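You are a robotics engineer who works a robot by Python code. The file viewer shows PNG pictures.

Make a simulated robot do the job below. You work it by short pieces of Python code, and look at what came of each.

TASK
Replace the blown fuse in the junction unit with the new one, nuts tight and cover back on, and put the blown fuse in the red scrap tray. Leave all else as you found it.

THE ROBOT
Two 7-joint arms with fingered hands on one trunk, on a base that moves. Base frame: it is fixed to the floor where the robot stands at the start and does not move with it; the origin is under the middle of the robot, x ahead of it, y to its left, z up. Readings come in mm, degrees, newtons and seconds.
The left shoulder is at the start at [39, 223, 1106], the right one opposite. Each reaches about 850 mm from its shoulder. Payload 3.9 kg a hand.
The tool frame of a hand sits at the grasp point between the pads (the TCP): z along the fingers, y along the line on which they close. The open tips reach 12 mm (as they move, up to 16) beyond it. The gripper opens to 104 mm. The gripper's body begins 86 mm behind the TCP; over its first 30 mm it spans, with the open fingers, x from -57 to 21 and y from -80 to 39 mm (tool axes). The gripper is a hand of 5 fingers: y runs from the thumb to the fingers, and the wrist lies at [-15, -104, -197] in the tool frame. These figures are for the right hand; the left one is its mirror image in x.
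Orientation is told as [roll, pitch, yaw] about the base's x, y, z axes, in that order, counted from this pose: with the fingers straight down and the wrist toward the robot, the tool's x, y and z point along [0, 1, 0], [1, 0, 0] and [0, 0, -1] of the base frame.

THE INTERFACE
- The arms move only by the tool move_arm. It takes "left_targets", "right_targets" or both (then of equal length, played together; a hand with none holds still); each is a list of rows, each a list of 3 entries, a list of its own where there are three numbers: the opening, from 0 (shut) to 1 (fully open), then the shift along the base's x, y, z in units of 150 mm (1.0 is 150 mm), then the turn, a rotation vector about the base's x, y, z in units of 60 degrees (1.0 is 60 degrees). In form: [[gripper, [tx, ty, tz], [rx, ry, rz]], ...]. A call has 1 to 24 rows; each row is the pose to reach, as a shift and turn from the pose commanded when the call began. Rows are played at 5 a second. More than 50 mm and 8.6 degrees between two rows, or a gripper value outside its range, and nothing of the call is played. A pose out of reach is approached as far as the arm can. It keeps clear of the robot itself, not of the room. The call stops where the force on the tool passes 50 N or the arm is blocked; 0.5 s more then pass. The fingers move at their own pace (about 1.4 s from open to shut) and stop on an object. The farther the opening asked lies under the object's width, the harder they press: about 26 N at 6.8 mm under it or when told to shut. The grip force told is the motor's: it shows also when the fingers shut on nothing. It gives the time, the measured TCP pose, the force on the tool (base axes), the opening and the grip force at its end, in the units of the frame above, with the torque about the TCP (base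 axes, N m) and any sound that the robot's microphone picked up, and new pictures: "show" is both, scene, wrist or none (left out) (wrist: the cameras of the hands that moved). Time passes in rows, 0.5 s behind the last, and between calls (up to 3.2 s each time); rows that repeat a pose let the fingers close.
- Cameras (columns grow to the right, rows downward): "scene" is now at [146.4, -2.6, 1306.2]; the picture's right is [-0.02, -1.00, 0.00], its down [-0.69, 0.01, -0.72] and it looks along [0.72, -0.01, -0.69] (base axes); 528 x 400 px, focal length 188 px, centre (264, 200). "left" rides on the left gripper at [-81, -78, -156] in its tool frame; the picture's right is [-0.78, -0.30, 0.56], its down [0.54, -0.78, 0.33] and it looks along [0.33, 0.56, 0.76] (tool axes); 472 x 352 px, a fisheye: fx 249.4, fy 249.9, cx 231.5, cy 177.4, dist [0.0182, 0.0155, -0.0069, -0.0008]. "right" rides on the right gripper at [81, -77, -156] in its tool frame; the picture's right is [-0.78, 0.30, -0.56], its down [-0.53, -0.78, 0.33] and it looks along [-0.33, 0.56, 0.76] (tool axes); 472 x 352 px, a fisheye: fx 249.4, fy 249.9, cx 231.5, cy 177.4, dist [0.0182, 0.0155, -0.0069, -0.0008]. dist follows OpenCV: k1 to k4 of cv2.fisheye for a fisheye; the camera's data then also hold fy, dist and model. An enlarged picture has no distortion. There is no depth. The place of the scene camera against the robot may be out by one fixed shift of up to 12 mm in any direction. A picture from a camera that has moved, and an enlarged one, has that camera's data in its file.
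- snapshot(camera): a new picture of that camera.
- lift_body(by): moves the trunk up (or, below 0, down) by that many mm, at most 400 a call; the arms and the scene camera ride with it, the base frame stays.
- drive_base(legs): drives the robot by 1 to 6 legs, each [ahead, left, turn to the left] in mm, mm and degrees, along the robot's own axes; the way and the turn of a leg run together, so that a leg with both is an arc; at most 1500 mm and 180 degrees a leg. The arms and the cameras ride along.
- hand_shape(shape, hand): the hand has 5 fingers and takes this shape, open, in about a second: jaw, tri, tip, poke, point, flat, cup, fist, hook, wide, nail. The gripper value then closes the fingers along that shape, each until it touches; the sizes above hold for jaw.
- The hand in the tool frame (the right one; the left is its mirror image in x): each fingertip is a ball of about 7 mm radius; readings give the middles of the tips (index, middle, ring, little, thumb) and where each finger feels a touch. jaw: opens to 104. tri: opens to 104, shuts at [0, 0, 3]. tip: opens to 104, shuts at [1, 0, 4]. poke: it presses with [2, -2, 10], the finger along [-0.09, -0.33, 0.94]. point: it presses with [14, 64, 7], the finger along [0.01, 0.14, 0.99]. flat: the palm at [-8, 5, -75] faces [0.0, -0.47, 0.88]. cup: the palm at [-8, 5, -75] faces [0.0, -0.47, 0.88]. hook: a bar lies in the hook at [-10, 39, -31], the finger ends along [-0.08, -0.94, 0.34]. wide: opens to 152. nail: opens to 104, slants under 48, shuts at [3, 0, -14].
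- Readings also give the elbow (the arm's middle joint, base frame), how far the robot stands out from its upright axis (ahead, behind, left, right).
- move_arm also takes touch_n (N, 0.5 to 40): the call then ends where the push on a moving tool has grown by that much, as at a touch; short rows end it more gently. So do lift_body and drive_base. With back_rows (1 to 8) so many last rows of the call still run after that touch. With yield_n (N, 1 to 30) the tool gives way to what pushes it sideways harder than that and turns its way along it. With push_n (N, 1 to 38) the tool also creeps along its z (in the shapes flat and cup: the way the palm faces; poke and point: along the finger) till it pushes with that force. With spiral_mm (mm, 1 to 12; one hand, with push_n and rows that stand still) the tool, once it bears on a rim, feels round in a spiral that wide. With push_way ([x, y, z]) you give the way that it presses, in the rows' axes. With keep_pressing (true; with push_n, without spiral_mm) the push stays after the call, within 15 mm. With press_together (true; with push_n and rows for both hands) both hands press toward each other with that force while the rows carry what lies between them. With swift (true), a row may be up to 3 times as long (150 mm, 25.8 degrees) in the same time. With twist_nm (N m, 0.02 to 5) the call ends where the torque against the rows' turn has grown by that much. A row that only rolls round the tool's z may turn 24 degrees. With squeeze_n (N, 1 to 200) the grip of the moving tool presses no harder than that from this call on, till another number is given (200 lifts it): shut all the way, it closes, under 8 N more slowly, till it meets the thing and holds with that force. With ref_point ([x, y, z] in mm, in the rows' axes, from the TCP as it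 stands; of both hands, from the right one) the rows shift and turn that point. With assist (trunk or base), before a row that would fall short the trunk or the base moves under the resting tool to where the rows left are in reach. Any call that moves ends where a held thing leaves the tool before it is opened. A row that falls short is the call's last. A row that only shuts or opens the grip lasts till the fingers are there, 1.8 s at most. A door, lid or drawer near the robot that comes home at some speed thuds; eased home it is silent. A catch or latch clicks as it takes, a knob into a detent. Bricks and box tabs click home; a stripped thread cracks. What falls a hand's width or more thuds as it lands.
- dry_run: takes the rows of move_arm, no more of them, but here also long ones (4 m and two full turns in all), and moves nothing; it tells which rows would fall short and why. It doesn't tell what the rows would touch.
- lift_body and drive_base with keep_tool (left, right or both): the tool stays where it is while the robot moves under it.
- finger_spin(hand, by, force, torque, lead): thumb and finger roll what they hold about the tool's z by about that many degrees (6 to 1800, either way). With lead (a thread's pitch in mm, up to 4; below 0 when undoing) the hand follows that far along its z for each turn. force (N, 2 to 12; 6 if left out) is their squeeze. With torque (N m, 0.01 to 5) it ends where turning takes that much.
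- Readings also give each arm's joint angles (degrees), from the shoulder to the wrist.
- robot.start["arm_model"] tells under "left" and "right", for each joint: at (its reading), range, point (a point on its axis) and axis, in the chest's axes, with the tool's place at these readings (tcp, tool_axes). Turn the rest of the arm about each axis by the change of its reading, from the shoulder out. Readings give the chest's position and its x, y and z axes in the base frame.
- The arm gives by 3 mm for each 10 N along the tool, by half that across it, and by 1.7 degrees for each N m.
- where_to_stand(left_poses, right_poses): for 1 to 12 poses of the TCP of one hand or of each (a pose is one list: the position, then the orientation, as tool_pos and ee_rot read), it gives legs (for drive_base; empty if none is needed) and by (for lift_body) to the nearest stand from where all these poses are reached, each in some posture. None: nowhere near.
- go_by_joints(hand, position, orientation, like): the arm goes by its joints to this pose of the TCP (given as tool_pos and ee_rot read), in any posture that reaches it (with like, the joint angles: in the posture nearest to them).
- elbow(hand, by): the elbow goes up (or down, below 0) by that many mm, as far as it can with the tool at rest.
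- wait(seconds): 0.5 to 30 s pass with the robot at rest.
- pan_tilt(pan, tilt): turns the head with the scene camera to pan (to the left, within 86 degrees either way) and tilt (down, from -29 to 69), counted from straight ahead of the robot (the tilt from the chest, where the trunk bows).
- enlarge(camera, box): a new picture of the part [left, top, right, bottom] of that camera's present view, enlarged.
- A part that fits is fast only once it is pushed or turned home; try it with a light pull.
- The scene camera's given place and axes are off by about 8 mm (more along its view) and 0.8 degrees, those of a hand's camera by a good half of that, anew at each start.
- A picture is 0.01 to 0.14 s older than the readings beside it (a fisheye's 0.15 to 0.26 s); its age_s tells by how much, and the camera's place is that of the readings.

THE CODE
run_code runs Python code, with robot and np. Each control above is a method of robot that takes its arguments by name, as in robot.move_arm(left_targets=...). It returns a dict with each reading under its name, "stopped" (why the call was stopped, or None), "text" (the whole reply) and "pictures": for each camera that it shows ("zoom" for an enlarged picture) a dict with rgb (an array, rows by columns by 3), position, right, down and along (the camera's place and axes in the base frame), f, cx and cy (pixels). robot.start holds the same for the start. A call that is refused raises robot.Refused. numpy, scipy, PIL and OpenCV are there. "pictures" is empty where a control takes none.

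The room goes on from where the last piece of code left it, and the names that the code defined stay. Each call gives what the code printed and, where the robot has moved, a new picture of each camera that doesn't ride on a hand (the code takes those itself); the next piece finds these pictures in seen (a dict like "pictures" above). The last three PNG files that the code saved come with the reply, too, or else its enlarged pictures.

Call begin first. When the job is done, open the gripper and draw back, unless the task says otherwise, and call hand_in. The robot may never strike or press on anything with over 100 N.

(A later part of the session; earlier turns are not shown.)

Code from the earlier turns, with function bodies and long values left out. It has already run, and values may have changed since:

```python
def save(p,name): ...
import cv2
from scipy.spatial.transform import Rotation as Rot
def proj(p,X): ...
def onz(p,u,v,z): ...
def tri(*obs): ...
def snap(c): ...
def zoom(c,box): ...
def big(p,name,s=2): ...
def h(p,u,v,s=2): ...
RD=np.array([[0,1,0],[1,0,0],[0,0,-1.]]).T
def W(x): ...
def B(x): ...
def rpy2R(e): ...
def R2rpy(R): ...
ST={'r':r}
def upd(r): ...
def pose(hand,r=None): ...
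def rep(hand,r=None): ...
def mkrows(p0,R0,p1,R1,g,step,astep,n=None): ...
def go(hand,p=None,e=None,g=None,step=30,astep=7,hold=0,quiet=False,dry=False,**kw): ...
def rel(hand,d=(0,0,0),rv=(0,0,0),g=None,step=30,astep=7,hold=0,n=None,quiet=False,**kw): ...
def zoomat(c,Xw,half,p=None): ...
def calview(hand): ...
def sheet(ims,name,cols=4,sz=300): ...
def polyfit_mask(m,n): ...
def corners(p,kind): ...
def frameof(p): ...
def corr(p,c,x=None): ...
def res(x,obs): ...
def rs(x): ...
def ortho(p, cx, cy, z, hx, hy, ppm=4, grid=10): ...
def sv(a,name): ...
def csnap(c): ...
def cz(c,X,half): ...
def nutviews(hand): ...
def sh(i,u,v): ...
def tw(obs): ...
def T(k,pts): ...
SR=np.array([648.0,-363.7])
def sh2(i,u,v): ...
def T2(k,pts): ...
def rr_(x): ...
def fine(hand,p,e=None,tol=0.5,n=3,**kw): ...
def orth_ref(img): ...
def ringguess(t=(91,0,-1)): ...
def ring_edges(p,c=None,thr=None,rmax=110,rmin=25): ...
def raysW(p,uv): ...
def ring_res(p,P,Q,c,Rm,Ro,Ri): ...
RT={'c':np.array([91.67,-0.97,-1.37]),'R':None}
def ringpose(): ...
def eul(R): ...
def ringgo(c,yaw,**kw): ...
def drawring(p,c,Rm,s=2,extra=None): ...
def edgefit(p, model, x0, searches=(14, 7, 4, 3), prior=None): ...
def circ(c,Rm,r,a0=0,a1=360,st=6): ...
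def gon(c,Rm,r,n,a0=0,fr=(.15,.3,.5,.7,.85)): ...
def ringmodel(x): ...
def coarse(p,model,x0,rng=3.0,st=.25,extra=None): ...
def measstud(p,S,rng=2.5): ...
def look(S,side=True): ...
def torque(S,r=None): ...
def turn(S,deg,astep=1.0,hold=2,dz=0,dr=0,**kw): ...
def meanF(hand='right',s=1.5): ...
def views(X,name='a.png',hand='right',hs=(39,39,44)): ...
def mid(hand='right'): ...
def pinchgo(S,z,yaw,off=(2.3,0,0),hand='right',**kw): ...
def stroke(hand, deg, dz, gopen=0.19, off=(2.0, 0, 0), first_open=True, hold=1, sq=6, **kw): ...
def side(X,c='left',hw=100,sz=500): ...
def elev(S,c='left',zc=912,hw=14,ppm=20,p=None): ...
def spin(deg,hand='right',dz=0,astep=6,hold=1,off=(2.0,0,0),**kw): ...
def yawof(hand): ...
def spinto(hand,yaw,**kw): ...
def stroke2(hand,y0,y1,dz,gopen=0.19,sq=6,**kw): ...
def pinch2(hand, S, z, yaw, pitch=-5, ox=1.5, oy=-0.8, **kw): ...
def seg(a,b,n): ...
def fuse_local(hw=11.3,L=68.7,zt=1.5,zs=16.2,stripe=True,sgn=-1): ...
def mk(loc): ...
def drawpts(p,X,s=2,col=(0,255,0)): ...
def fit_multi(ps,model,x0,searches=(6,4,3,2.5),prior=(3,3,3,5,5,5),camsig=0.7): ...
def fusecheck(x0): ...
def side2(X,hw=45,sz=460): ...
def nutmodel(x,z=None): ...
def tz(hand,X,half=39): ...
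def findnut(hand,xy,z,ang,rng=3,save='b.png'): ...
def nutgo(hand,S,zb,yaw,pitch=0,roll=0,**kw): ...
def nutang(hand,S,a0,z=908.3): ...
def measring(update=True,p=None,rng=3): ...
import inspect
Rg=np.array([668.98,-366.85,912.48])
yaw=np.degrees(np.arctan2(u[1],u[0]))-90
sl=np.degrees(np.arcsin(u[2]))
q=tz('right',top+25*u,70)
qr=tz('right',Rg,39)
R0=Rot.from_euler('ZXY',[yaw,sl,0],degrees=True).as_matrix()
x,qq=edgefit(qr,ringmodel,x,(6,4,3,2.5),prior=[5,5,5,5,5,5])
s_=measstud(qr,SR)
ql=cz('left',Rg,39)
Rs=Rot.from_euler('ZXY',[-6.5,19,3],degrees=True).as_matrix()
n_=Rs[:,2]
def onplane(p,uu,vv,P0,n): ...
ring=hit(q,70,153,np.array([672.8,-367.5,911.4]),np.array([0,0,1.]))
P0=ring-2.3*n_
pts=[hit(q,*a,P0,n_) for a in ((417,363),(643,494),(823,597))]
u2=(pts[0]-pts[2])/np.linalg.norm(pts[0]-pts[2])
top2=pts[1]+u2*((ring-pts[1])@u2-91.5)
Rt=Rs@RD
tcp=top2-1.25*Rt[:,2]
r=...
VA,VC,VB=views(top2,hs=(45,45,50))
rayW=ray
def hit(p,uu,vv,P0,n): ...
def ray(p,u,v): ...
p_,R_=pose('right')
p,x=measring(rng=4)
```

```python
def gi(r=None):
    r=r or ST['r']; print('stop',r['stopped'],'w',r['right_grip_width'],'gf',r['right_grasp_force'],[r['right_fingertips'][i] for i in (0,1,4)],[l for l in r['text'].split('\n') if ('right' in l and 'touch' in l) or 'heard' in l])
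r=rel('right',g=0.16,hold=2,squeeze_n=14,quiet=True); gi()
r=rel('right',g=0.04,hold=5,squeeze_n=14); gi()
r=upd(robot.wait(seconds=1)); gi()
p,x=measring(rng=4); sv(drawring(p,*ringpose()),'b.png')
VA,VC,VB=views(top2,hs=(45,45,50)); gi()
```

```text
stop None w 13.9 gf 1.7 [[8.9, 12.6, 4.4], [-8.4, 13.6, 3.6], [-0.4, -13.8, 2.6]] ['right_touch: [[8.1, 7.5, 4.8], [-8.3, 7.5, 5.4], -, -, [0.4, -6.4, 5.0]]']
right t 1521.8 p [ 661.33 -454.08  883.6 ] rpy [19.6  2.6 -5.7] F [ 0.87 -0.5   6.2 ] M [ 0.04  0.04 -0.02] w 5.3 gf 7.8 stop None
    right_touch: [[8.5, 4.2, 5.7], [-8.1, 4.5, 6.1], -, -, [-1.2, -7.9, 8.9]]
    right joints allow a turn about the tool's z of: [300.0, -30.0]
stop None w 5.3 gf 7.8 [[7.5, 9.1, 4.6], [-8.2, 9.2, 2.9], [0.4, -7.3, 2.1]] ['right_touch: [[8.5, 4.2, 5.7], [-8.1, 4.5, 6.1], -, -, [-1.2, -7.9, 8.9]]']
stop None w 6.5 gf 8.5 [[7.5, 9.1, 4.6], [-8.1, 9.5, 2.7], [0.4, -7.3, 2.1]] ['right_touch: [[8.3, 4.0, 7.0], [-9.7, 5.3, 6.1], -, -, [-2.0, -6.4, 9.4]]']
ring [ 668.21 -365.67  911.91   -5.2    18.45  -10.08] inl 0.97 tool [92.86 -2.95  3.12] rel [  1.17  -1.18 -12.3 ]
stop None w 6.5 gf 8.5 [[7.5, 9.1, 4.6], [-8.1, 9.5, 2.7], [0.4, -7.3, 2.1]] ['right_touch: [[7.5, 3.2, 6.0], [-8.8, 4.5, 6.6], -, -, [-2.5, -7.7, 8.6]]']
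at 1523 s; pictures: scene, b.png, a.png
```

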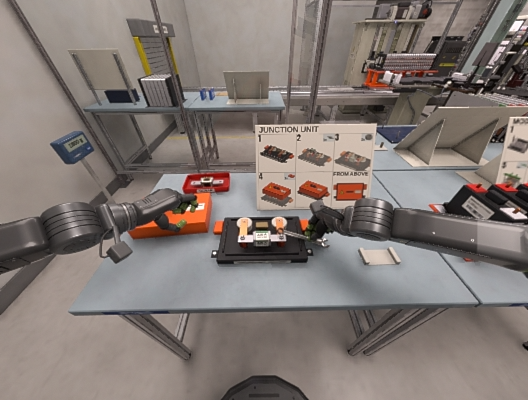

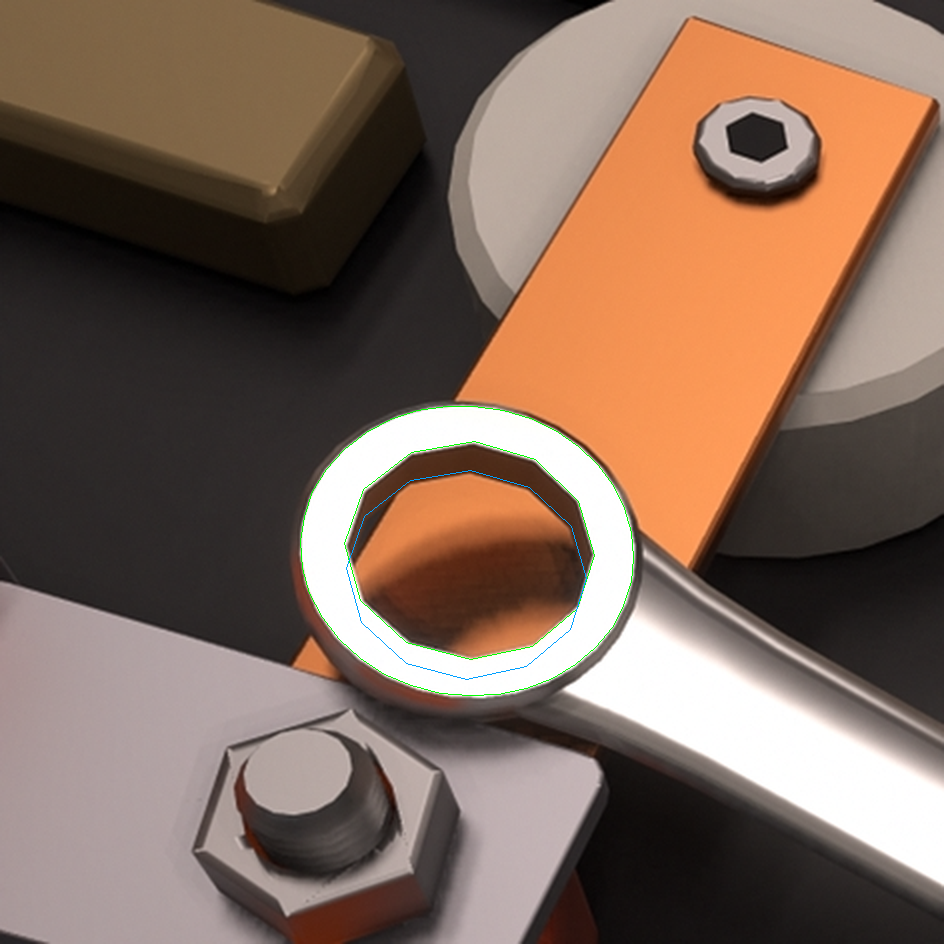

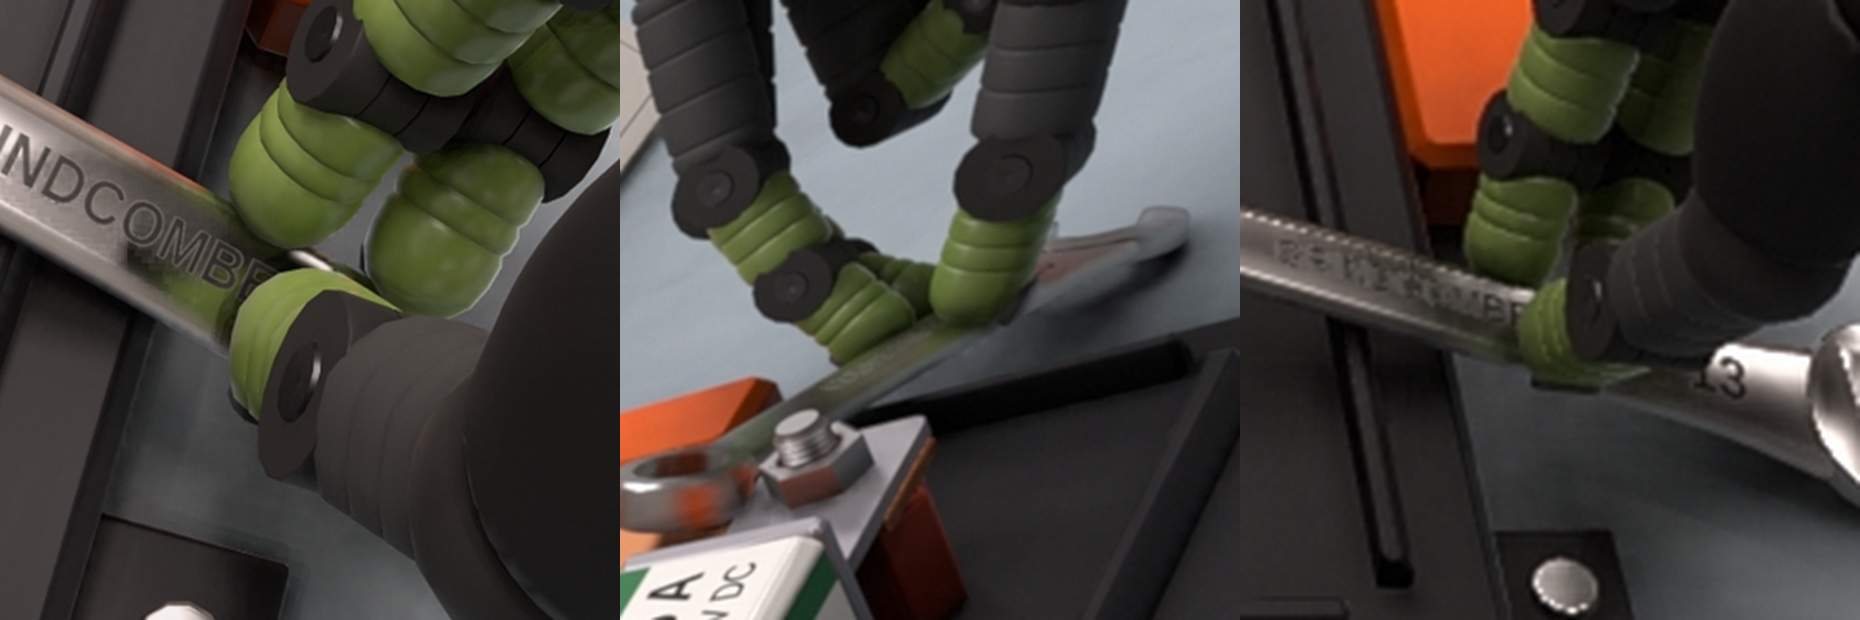

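```python
r=rel('right',g=0.10,hold=3,quiet=True); gi()
r=rel('right',g=0.15,hold=3,quiet=True); gi()
r=rel('right',g=0.24,hold=3); gi()
upd(robot.wait(seconds=.5))
RT['c']=np.array([92.8,0,-.5]); RT['R']=pose('right')[1].T@Rs
p,x=measring(rng=4); sv(drawring(p,*ringpose()),'b.png')
VA,VC,VB=views(top2,hs=(45,45,50)); gi()
```

```text
stop None w 11.0 gf 0.0 [[8.9, 11.4, 4.3], [-9.2, 11.7, 3.7], [0.0, -12.9, 2.9]] []
stop None w 15.4 gf 0.0 [[9.4, 15.4, 4.0], [-8.4, 14.9, 4.3], [-0.4, -15.2, 3.8]] []
right t 1528.0 p [ 663.11 -452.58  884.9 ] rpy [19.5  2.6 -5.6] F [-0.01  0.22  1.1 ] M [-0.02 -0.01  0.02] w 25.1 gf 0.1 stop None
    right joints allow a turn about the tool's z of: [300.0, -30.0]
stop None w 25.1 gf 0.1 [[8.7, 19.2, 3.5], [-9.1, 20.2, 4.4], [0.1, -19.9, 2.9]] []
ring [ 670.83 -363.57  911.38   -4.56   19.     -0.35] inl 0.86 tool [93.03 -2.2   4.92] rel [ 1.83 -0.55 -2.45]
stop None w 25.1 gf 0.1 [[8.7, 19.2, 3.5], [-9.1, 20.2, 4.4], [0.1, -19.9, 2.9]] []
at 1529 s; pictures: scene, b.png, a.png
```

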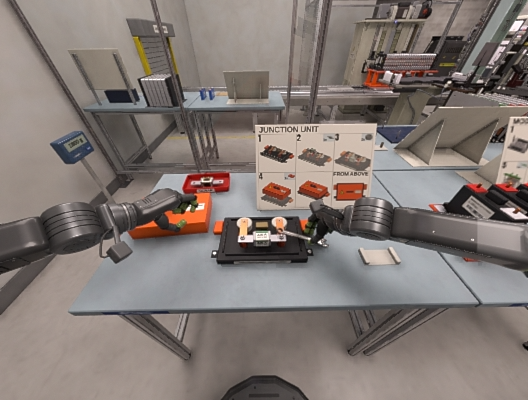

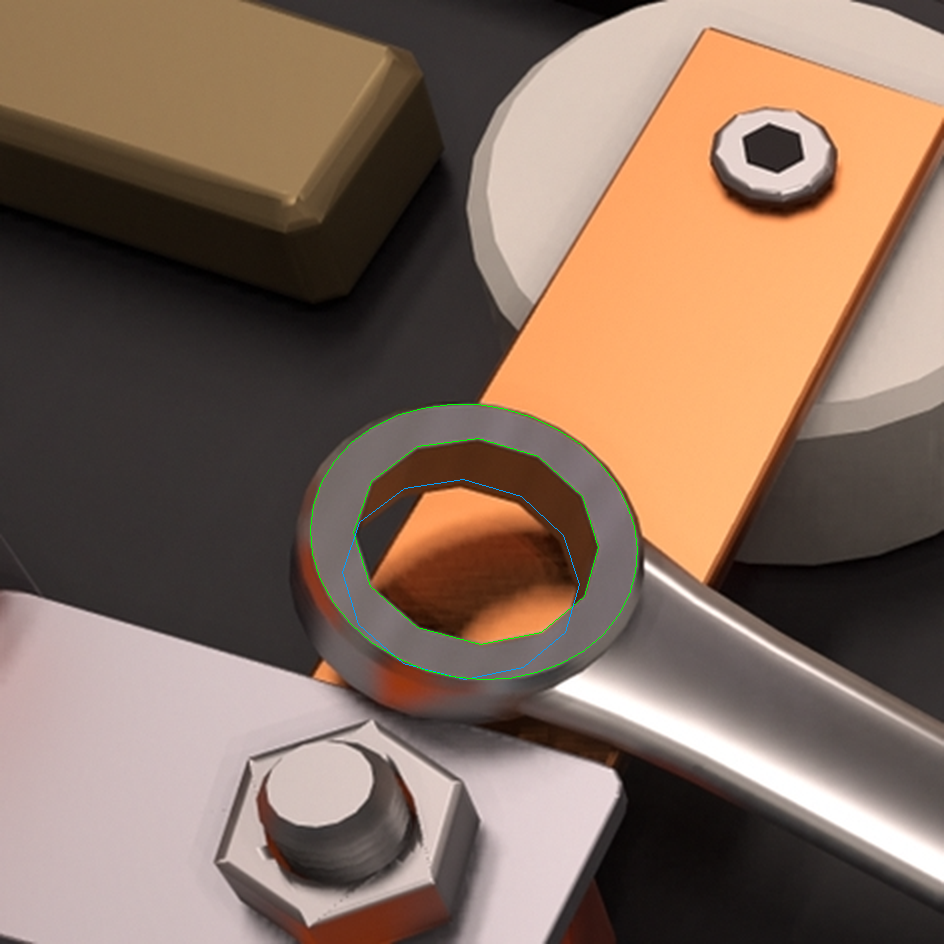

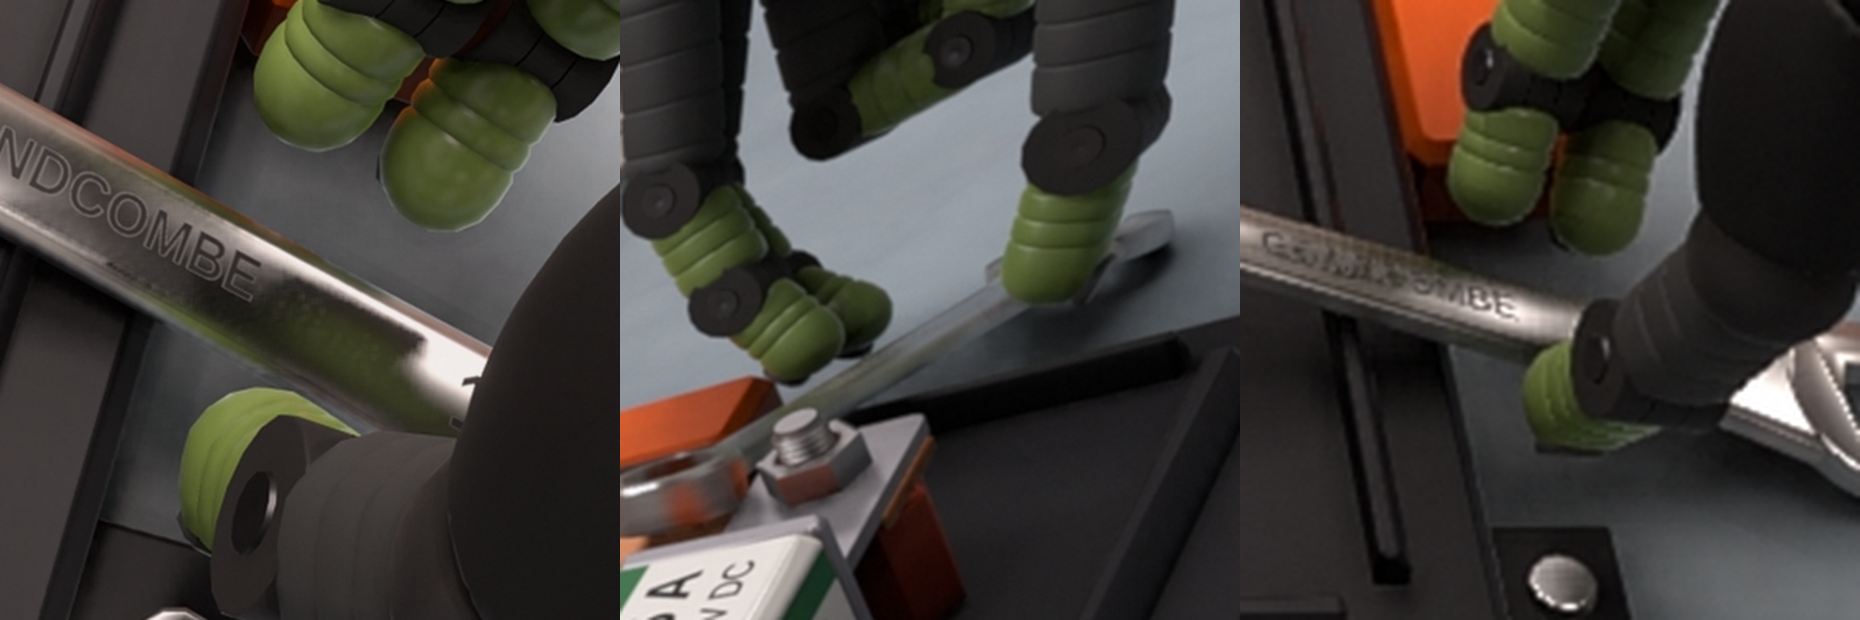

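```python
def touches(n=4):
    T=[];Tp=[]
    for i in range(n):
        r=upd(robot.wait(seconds=.5)); t=r.get('right_touch')
        try: T.append([t[i] if isinstance(t[i],(list,tuple)) else [np.nan]*3 for i in (0,1,4)])
        except Exception as e: T.append([[np.nan]*3]*3)
        Tp.append([r['right_fingertips'][i] for i in (0,1,4)])
    print('touch',np.nanmean(T,0).round(1).tolist(),'tips',np.mean(Tp,0).round(1).tolist(),'w',r['right_grip_width'],'gf',r['right_grasp_force'],'F',W(r['right_mean force']).round(2),r['stopped'])
c,Rr=ringpose(); e=eul(Rr); Rt=Rot.from_euler('ZXY',[e[0],19,1.0],degrees=True).as_matrix()@RD
tcp=c-Rt@np.array([92,0,-2.5]); print(tcp)
r=go('right',tcp,Rt,step=2,hold=2)
upd(robot.wait(seconds=.5)); p,x=measring(rng=3)
r=rel('right',g=0.13,hold=3,squeeze_n=8,quiet=True); gi(); touches(); p,x=measring(rng=3)
```

```text
[ 663.93 -449.47  879.07]
right t 1530.3 p [ 661.84 -452.22  875.5 ] rpy [19.   1.3 -4.3] F [-0.38 -2.79 -0.2 ] M [-0.01 -0.06 -0.05] w 25.2 gf 0.1 stop None
    right_touch: [[12.9, 19.8, 11.4], -, -, -, -]
    right joints allow a turn about the tool's z of: [300.0, -30.0]
ring [ 667.15 -365.26  905.02    5.38   19.93   -0.14] inl 0.76 tool [92.36 -1.95  0.72] rel [9.54 0.98 1.78]
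stop None w 11.2 gf 1.1 [[7.9, 10.7, 2.5], [-8.8, 11.9, 2.7], [-0.3, -10.1, 2.0]] ['right_touch: [[11.7, 9.1, 11.0], -, -, -, -]']
code121:8: RuntimeWarning: Mean of empty slice
  print('touch',np.nanmean(T,0).round(1).tolist(),'tips',np.mean(Tp,0).round(1).tolist(),'w',r['right_grip_width'],'gf',r['right_grasp_force'],'F',W(r['right_mean force']).round(2),r['stopped'])
touch [[11.9, 9.3, 11.2], [nan, nan, nan], [-0.0, -9.1, -4.2]] tips [[7.9, 9.6, 3.5], [-9.2, 11.8, 4.1], [0.2, -13.9, 2.8]] w 10.7 gf 0.2 F [ 0.04 -4.35  0.34] None
ring [ 666.83 -363.04  901.41  -10.07   14.71    4.72] inl 0.72 tool [92.65 -2.83  3.86] rel [-5.16 -3.99  1.65]
at 1534 s; pictures: scene, 1569_zoom.png, 1576_zoom.png
```

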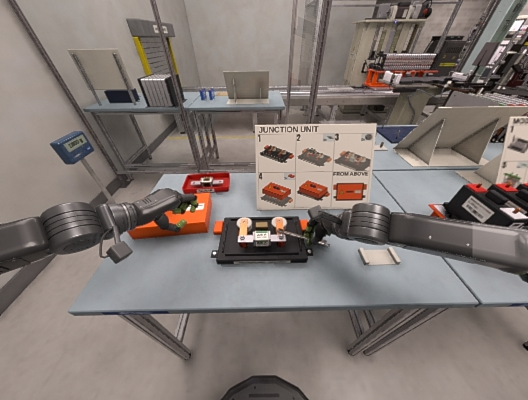

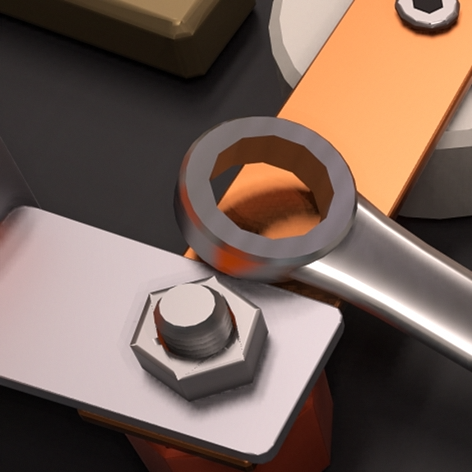

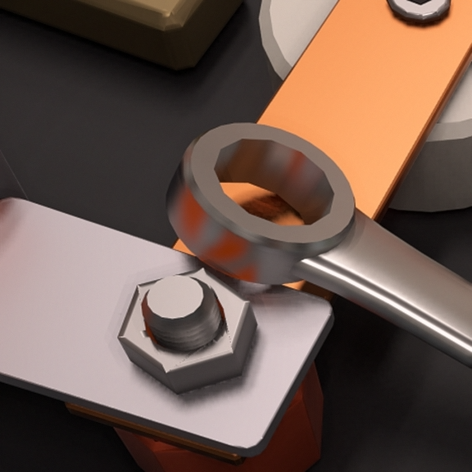

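```python
r=rel('right',g=0.25,hold=3,quiet=True); gi()
p_,R_=pose('right')
r=rel('right',R_@np.array([-4,0,-4.]),step=2,hold=2); gi()
upd(robot.wait(seconds=.5))
p_,R_=pose('right'); RT['c']=R_.T@(np.array([670.8,-363.6,911.4])-p_); RT['R']=R_.T@Rot.from_euler('ZXY',[-4.5,19,0],degrees=True).as_matrix()
p,x=measring(rng=4); sv(drawring(p,*ringpose()),'b.png')
VA,VC,VB=views(top2,hs=(45,45,50)); gi()
```

```text
stop None w 26.0 gf 0.0 [[9.4, 20.1, 3.9], [-8.9, 20.2, 3.7], [0.7, -21.5, 3.2]] ['right_touch: [[14.0, 21.0, 10.1], [-10.4, 39.1, -0.2], -, -, -]']
right t 1537.6 p [ 662.13 -454.99  877.5 ] rpy [19.   1.5 -4.3] F [ 0.64 -0.29 -0.2 ] M [-0.   -0.01  0.03] w 25.5 gf 0.1 stop None
    right joints allow a turn about the tool's z of: [310.0, -30.0]
stop None w 25.5 gf 0.1 [[9.4, 20.1, 3.9], [-8.9, 20.2, 3.7], [0.7, -21.5, 3.2]] []
ring [ 672.73 -365.89  912.56   -4.79   19.3     5.96] inl 0.97 tool [96.14  2.84 -4.07] rel [0.03 0.31 4.38]
stop None w 25.5 gf 0.1 [[9.4, 20.1, 3.9], [-8.9, 20.2, 3.7], [0.7, -21.5, 3.2]] []
at 1539 s; pictures: scene, b.png, a.png
```

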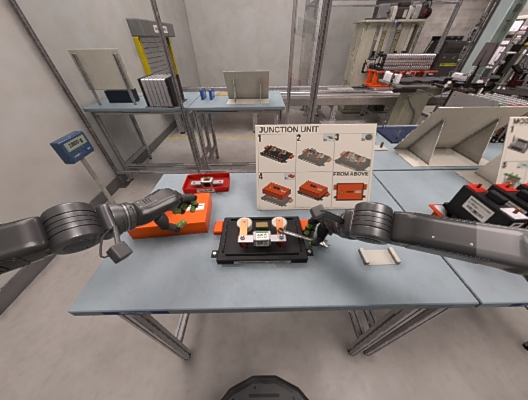

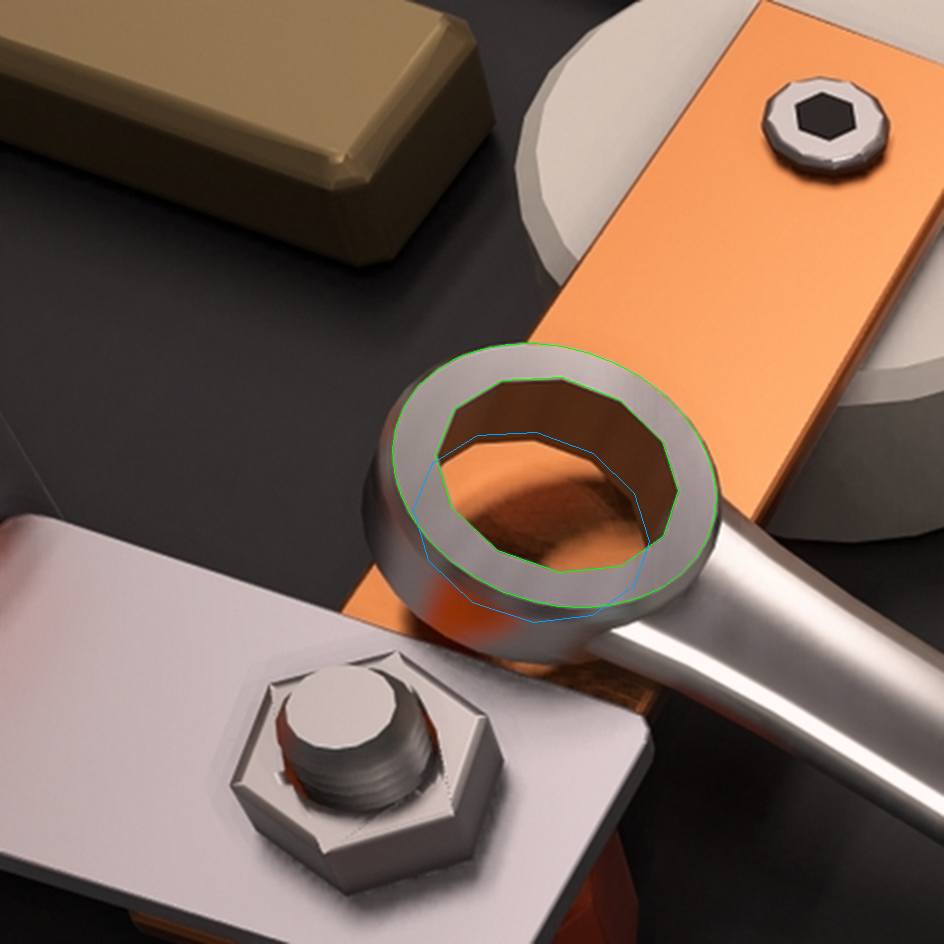

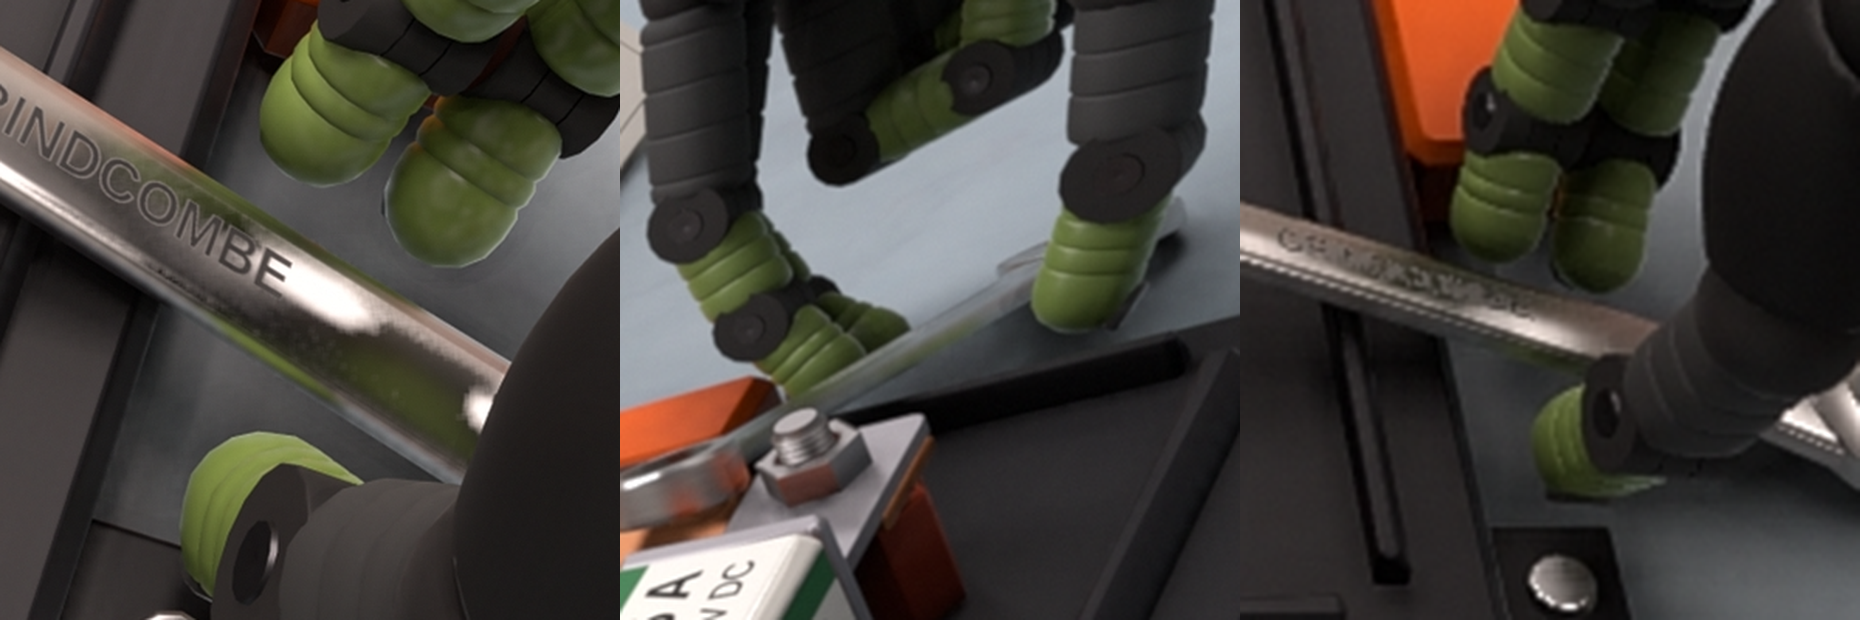

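```python
p_,R_=pose('right')
r=rel('right',R_@np.array([0,2.3,0.]),R_@np.array([1.5,0,0]),step=1.2,hold=2)
upd(robot.wait(seconds=.5)); RT['c'][1]-=2.3; p,x=measring(rng=3)
r=rel('right',g=0.16,hold=3,squeeze_n=8,quiet=True); gi()
r=rel('right',g=0.12,hold=3,squeeze_n=8,quiet=True); gi(); touches(); p,x=measring(rng=3); sv(drawring(p,*ringpose()),'b.png')
```

```text
right t 1539.5 p [ 663.85 -455.54  876.3 ] rpy [18.9  2.6 -3.5] F [0.17 0.14 0.5 ] M [ 0.03 -0.   -0.01] w 25.5 gf 0.1 stop None
    right joints allow a turn about the tool's z of: [310.0, -30.0]
ring [ 671.71 -366.66  911.11   -4.7    19.17    5.88] inl 0.93 tool [95.75  0.97 -4.1 ] rel [-0.28  0.3   3.03]
stop None w 16.2 gf 0.1 [[9.2, 15.0, 4.3], [-8.9, 14.6, 3.6], [0.8, -17.0, 2.9]] []
stop None w 12.5 gf 2.9 [[8.5, 12.0, 4.1], [-8.8, 13.3, 3.4], [1.0, -12.8, 2.4]] ['right_touch: [[9.5, 7.3, 3.8], [-9.7, 7.8, 3.8], -, -, [-0.1, -6.7, 3.2]]']
touch [[8.9, 7.2, 3.8], [-9.2, 7.2, 3.7], [0.1, -6.6, 3.2]] tips [[8.9, 13.1, 3.2], [-8.7, 13.8, 4.0], [-0.5, -13.5, 3.3]] w 11.9 gf 1.3 F [ 0.   -0.11  0.06] None
ring [ 675.57 -367.07  911.16   -4.65   19.15    5.66] inl 0.95 tool [95.75  4.63 -4.22] rel [-0.14  0.27  2.85]
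at 1545 s; pictures: scene, b.png
```

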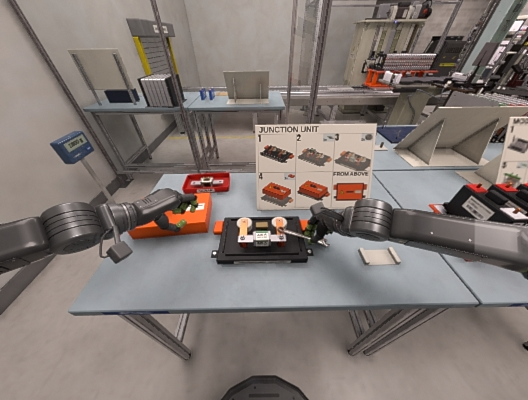

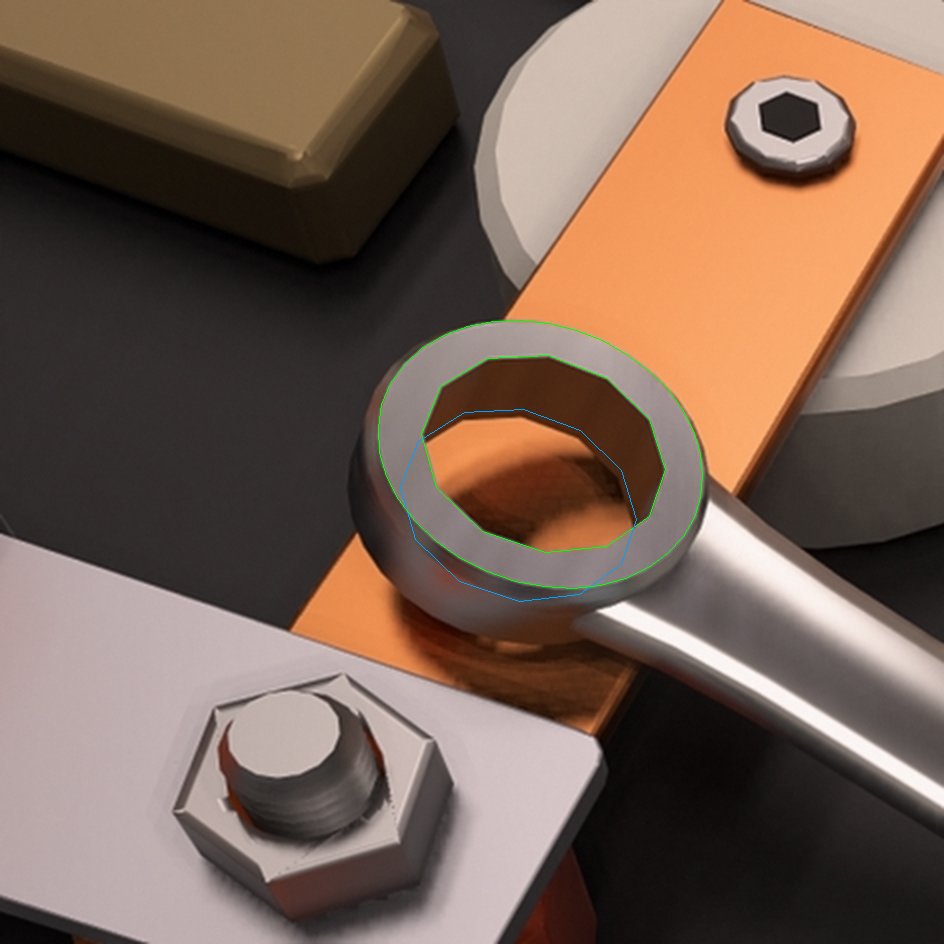

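```python
r=rel('right',g=0.04,hold=4,squeeze_n=10,quiet=True); gi(); touches(2)
p,x=measring(rng=3)
if ST['r']['right_grip_width']>9:
    r=rel('right',[0,0,6],step=2,hold=1); gi(); touches(2); p,x=measring(rng=3)
    sv(drawring(p,*ringpose()),'b.png')
```

```text
stop None w 10.0 gf 10.0 [[9.3, 12.4, 4.5], [-8.7, 12.1, 4.2], [-0.6, -12.2, 3.1]] ['right_touch: [[8.8, 6.7, 3.3], [-9.1, 7.6, 4.2], -, -, [0.1, -6.4, 3.0]]']
touch [[8.6, 7.4, 4.2], [-8.6, 6.8, 3.8], [0.2, -6.6, 2.8]] tips [[9.3, 12.4, 4.5], [-8.7, 12.1, 4.2], [-0.6, -12.2, 3.1]] w 10.0 gf 10.0 F [-0.1  -0.21 -0.5 ] None
ring [ 675.18 -367.17  911.25   -4.36   19.44    5.68] inl 0.94 tool [95.6   4.2  -4.45] rel [0.15 0.56 2.97]
right t 1548.1 p [ 664.47 -454.18  884.1 ] rpy [18.9  2.6 -3.6] F [ 0.27 -0.12 -0.6 ] M [0.02 0.   0.  ] w 10.0 gf 10.2 stop None
    right_touch: [[9.0, 6.2, 3.5], [-9.4, 7.4, 4.3], -, -, [0.1, -7.6, 3.0]]
    right joints allow a turn about the tool's z of: [310.0, -30.0]
stop None w 10.0 gf 10.2 [[9.3, 12.4, 4.5], [-8.7, 12.1, 4.2], [-0.6, -12.2, 3.1]] ['right_touch: [[9.0, 6.2, 3.5], [-9.4, 7.4, 4.3], -, -, [0.1, -7.6, 3.0]]']
touch [[8.7, 7.1, 4.4], [-9.1, 6.7, 4.5], [0.3, -7.0, 3.3]] tips [[9.3, 12.4, 4.5], [-8.7, 12.1, 4.2], [-0.6, -12.2, 3.1]] w 10.0 gf 10.3 F [-0.04  0.02 -0.83] None
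ring [ 675.3  -364.77  916.47   -4.92   17.9     5.85] inl 0.93 tool [95.62  3.58 -1.89] rel [-0.45 -0.96  2.97]
at 1549 s; pictures: scene, b.png
```

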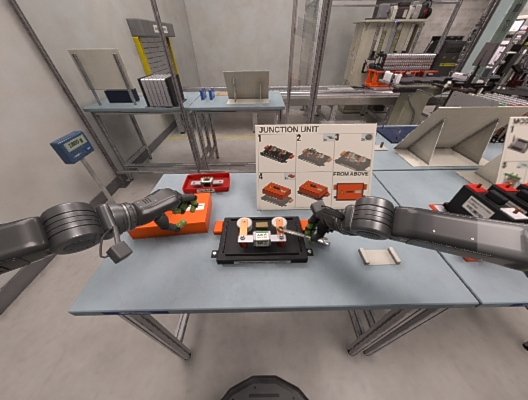

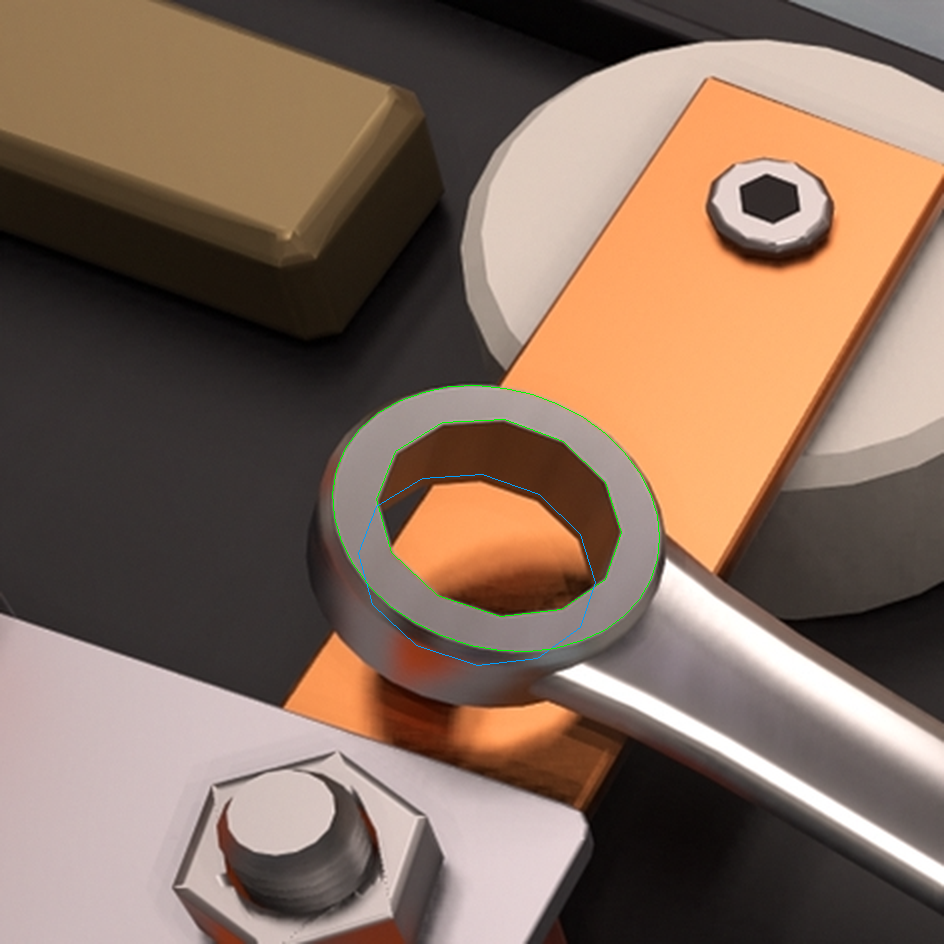

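```python
c,Rr=ringpose()
r=rel('right',[0,0,10],step=5,quiet=True); gi()
if not r['stopped']:
    r=ringgo([670,-364,928],0,step=8,astep=3,hold=1); gi()
if not r['stopped']:
    r=ringgo([650,-364,926],12.5,step=8,astep=3,hold=2); gi()
    x,s_=look(SR); gi()
```

```text
stop None w 10.8 gf 9.6 [[9.3, 12.4, 4.5], [-8.7, 12.1, 4.2], [-0.6, -12.2, 3.1]] ['right_touch: [[8.4, 7.0, 3.4], [-9.1, 6.6, 4.0], -, -, [0.0, -7.1, 3.4]]']
right t 1551.5 p [ 668.12 -459.45  924.7 ] rpy [ 0.8 -3.   0.6] F [ 0.8   0.08 -1.3 ] M [ 0.02  0.01 -0.02] w 10.9 gf 10.0 stop None
    right_touch: [[8.6, 7.9, 4.0], [-8.2, 6.7, 3.3], -, -, [-0.1, -6.4, 2.5]]
    right joints allow a turn about the tool's z of: [300.0, -40.0]
stop None w 10.9 gf 10.0 [[9.8, 13.2, 4.0], [-8.7, 12.1, 4.2], [0.7, -11.9, 1.1]] ['right_touch: [[8.6, 7.9, 4.0], [-8.2, 6.7, 3.3], -, -, [-0.1, -6.4, 2.5]]']
right t 1553.0 p [ 666.38 -459.43  922.1 ] rpy [ 0.9 -2.7 12.5] F [ 0.73 -0.33 -1.  ] M [-0.02  0.02 -0.03] w 10.7 gf 9.8 stop None
    right_touch: [[9.0, 8.6, 3.7], [-8.1, 6.9, 3.8], -, -, [-0.5, -6.8, 3.1]]
    right joints allow a turn about the tool's z of: [310.0, -30.0]
stop None w 10.7 gf 9.8 [[9.8, 13.2, 4.0], [-8.7, 12.1, 4.2], [-0.5, -11.9, 3.0]] ['right_touch: [[9.0, 8.6, 3.7], [-8.1, 6.9, 3.8], -, -, [-0.5, -6.8, 3.1]]']
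ring [ 649.55 -365.95  923.16   10.45    0.06    3.44] inl 0.75 tool [94.83  3.78  0.87] rel [-2.06 -1.03  6.  ]
stud [ 650.65 -364.15] inl 0.69
offset [-1.1 -1.8]
stop None w 10.7 gf 9.9 [[9.8, 13.2, 4.0], [-8.7, 12.1, 4.2], [-0.5, -11.9, 3.0]] ['right_touch: [[8.7, 7.9, 5.0], [-7.6, 6.7, 3.9], -, -, [-0.1, -7.3, 2.7]]']
at 1554 s; pictures: scene, a.png, b.png
```

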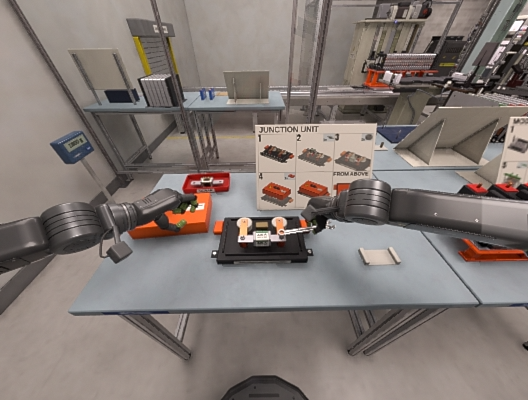

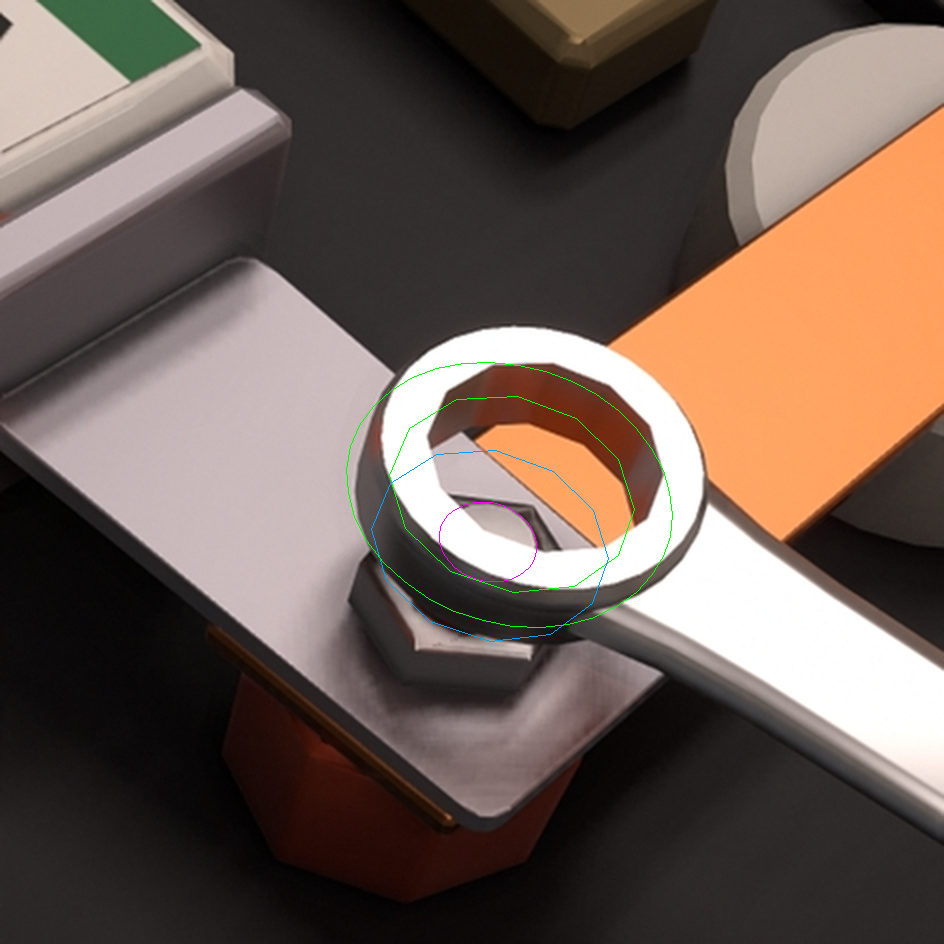

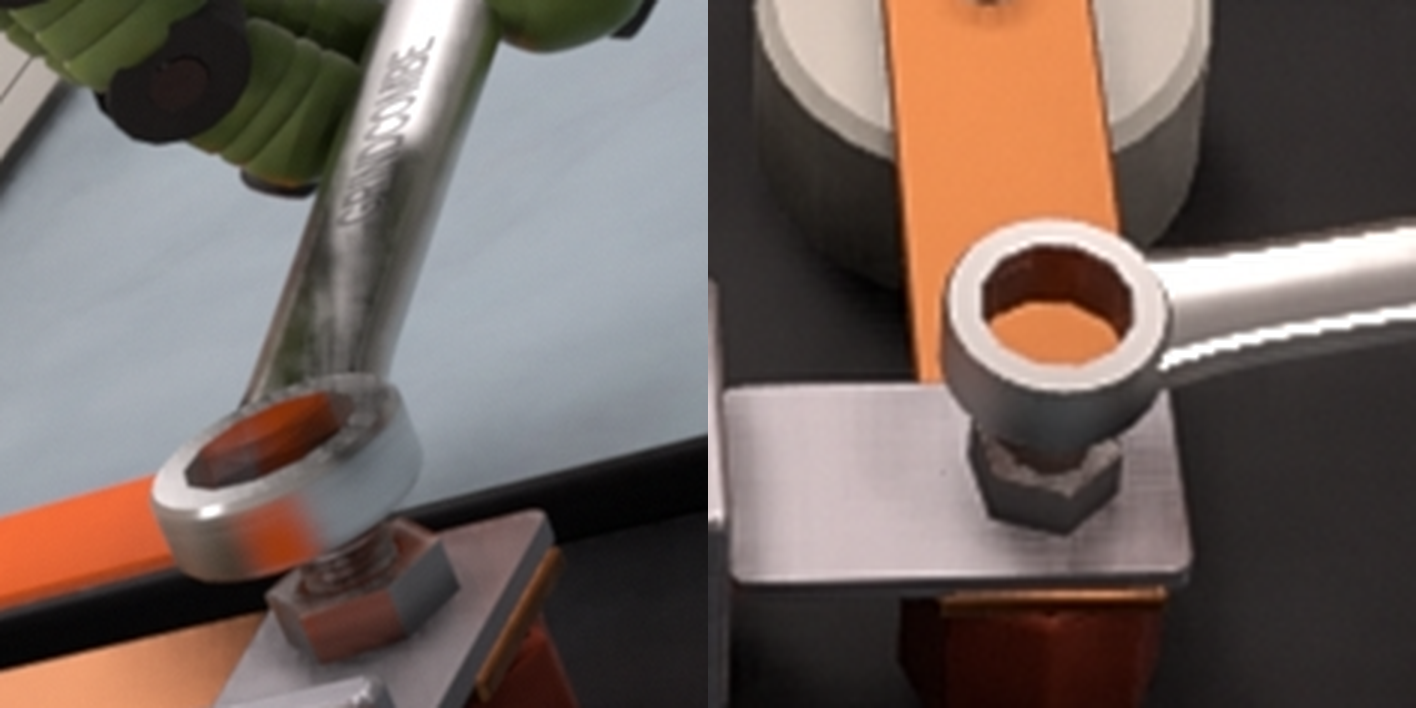

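```python
def measring2(p=None,rng=5,update=True):
    c0,R0=ringpose(); p=p or tz('right',c0,39); best=None
    for dz in (0,-2,2):
        x=coarse(p,ringmodel,np.r_[c0+[0,0,dz],eul(R0)],rng,.3)
        for k in range(2): x,q=edgefit(p,ringmodel,x,(6,4,3,2.5) if k==0 else (3,2.5),prior=[5,5,5,5,5,5])
        if best is None or q>best[1]: best=(x,q)
    x,q=best
    p_,R_=pose('right'); ct=R_.T@(x[:3]-p_); Rt=R_.T@Rot.from_euler('ZXY',x[3:6],degrees=True).as_matrix()
    print('ring',x,'inl %.2f'%q,'tool',ct,'rel',eul(RD@Rt))
    if update and q>.82: RT['c'],RT['R']=ct,Rt
    return p,x
p,x=measring2(); sv(drawring(p,*ringpose(),2,[*SR,914.4]),'a.png')
upd(robot.wait(seconds=2)); p,x=measring2(); gi()
```

```text
ring [ 652.59 -364.68  926.36   11.84   -0.28    0.19] inl 0.93 tool [95.46  7.17 -2.17] rel [-0.65 -1.31  2.78]
ring [ 652.56 -364.6   926.44   12.77    0.01    0.13] inl 0.82 tool [95.46  7.1  -2.26] rel [ 0.27 -0.98  2.74]
stop None w 9.9 gf 10.3 [[9.8, 13.2, 4.0], [-8.8, 13.3, 3.1], [0.5, -12.1, 1.7]] ['right_touch: [[9.1, 6.9, 3.9], [-9.2, 8.1, 3.7], -, -, [-0.8, -5.9, 3.1]]']
at 1556 s; pictures: scene, a.png
```

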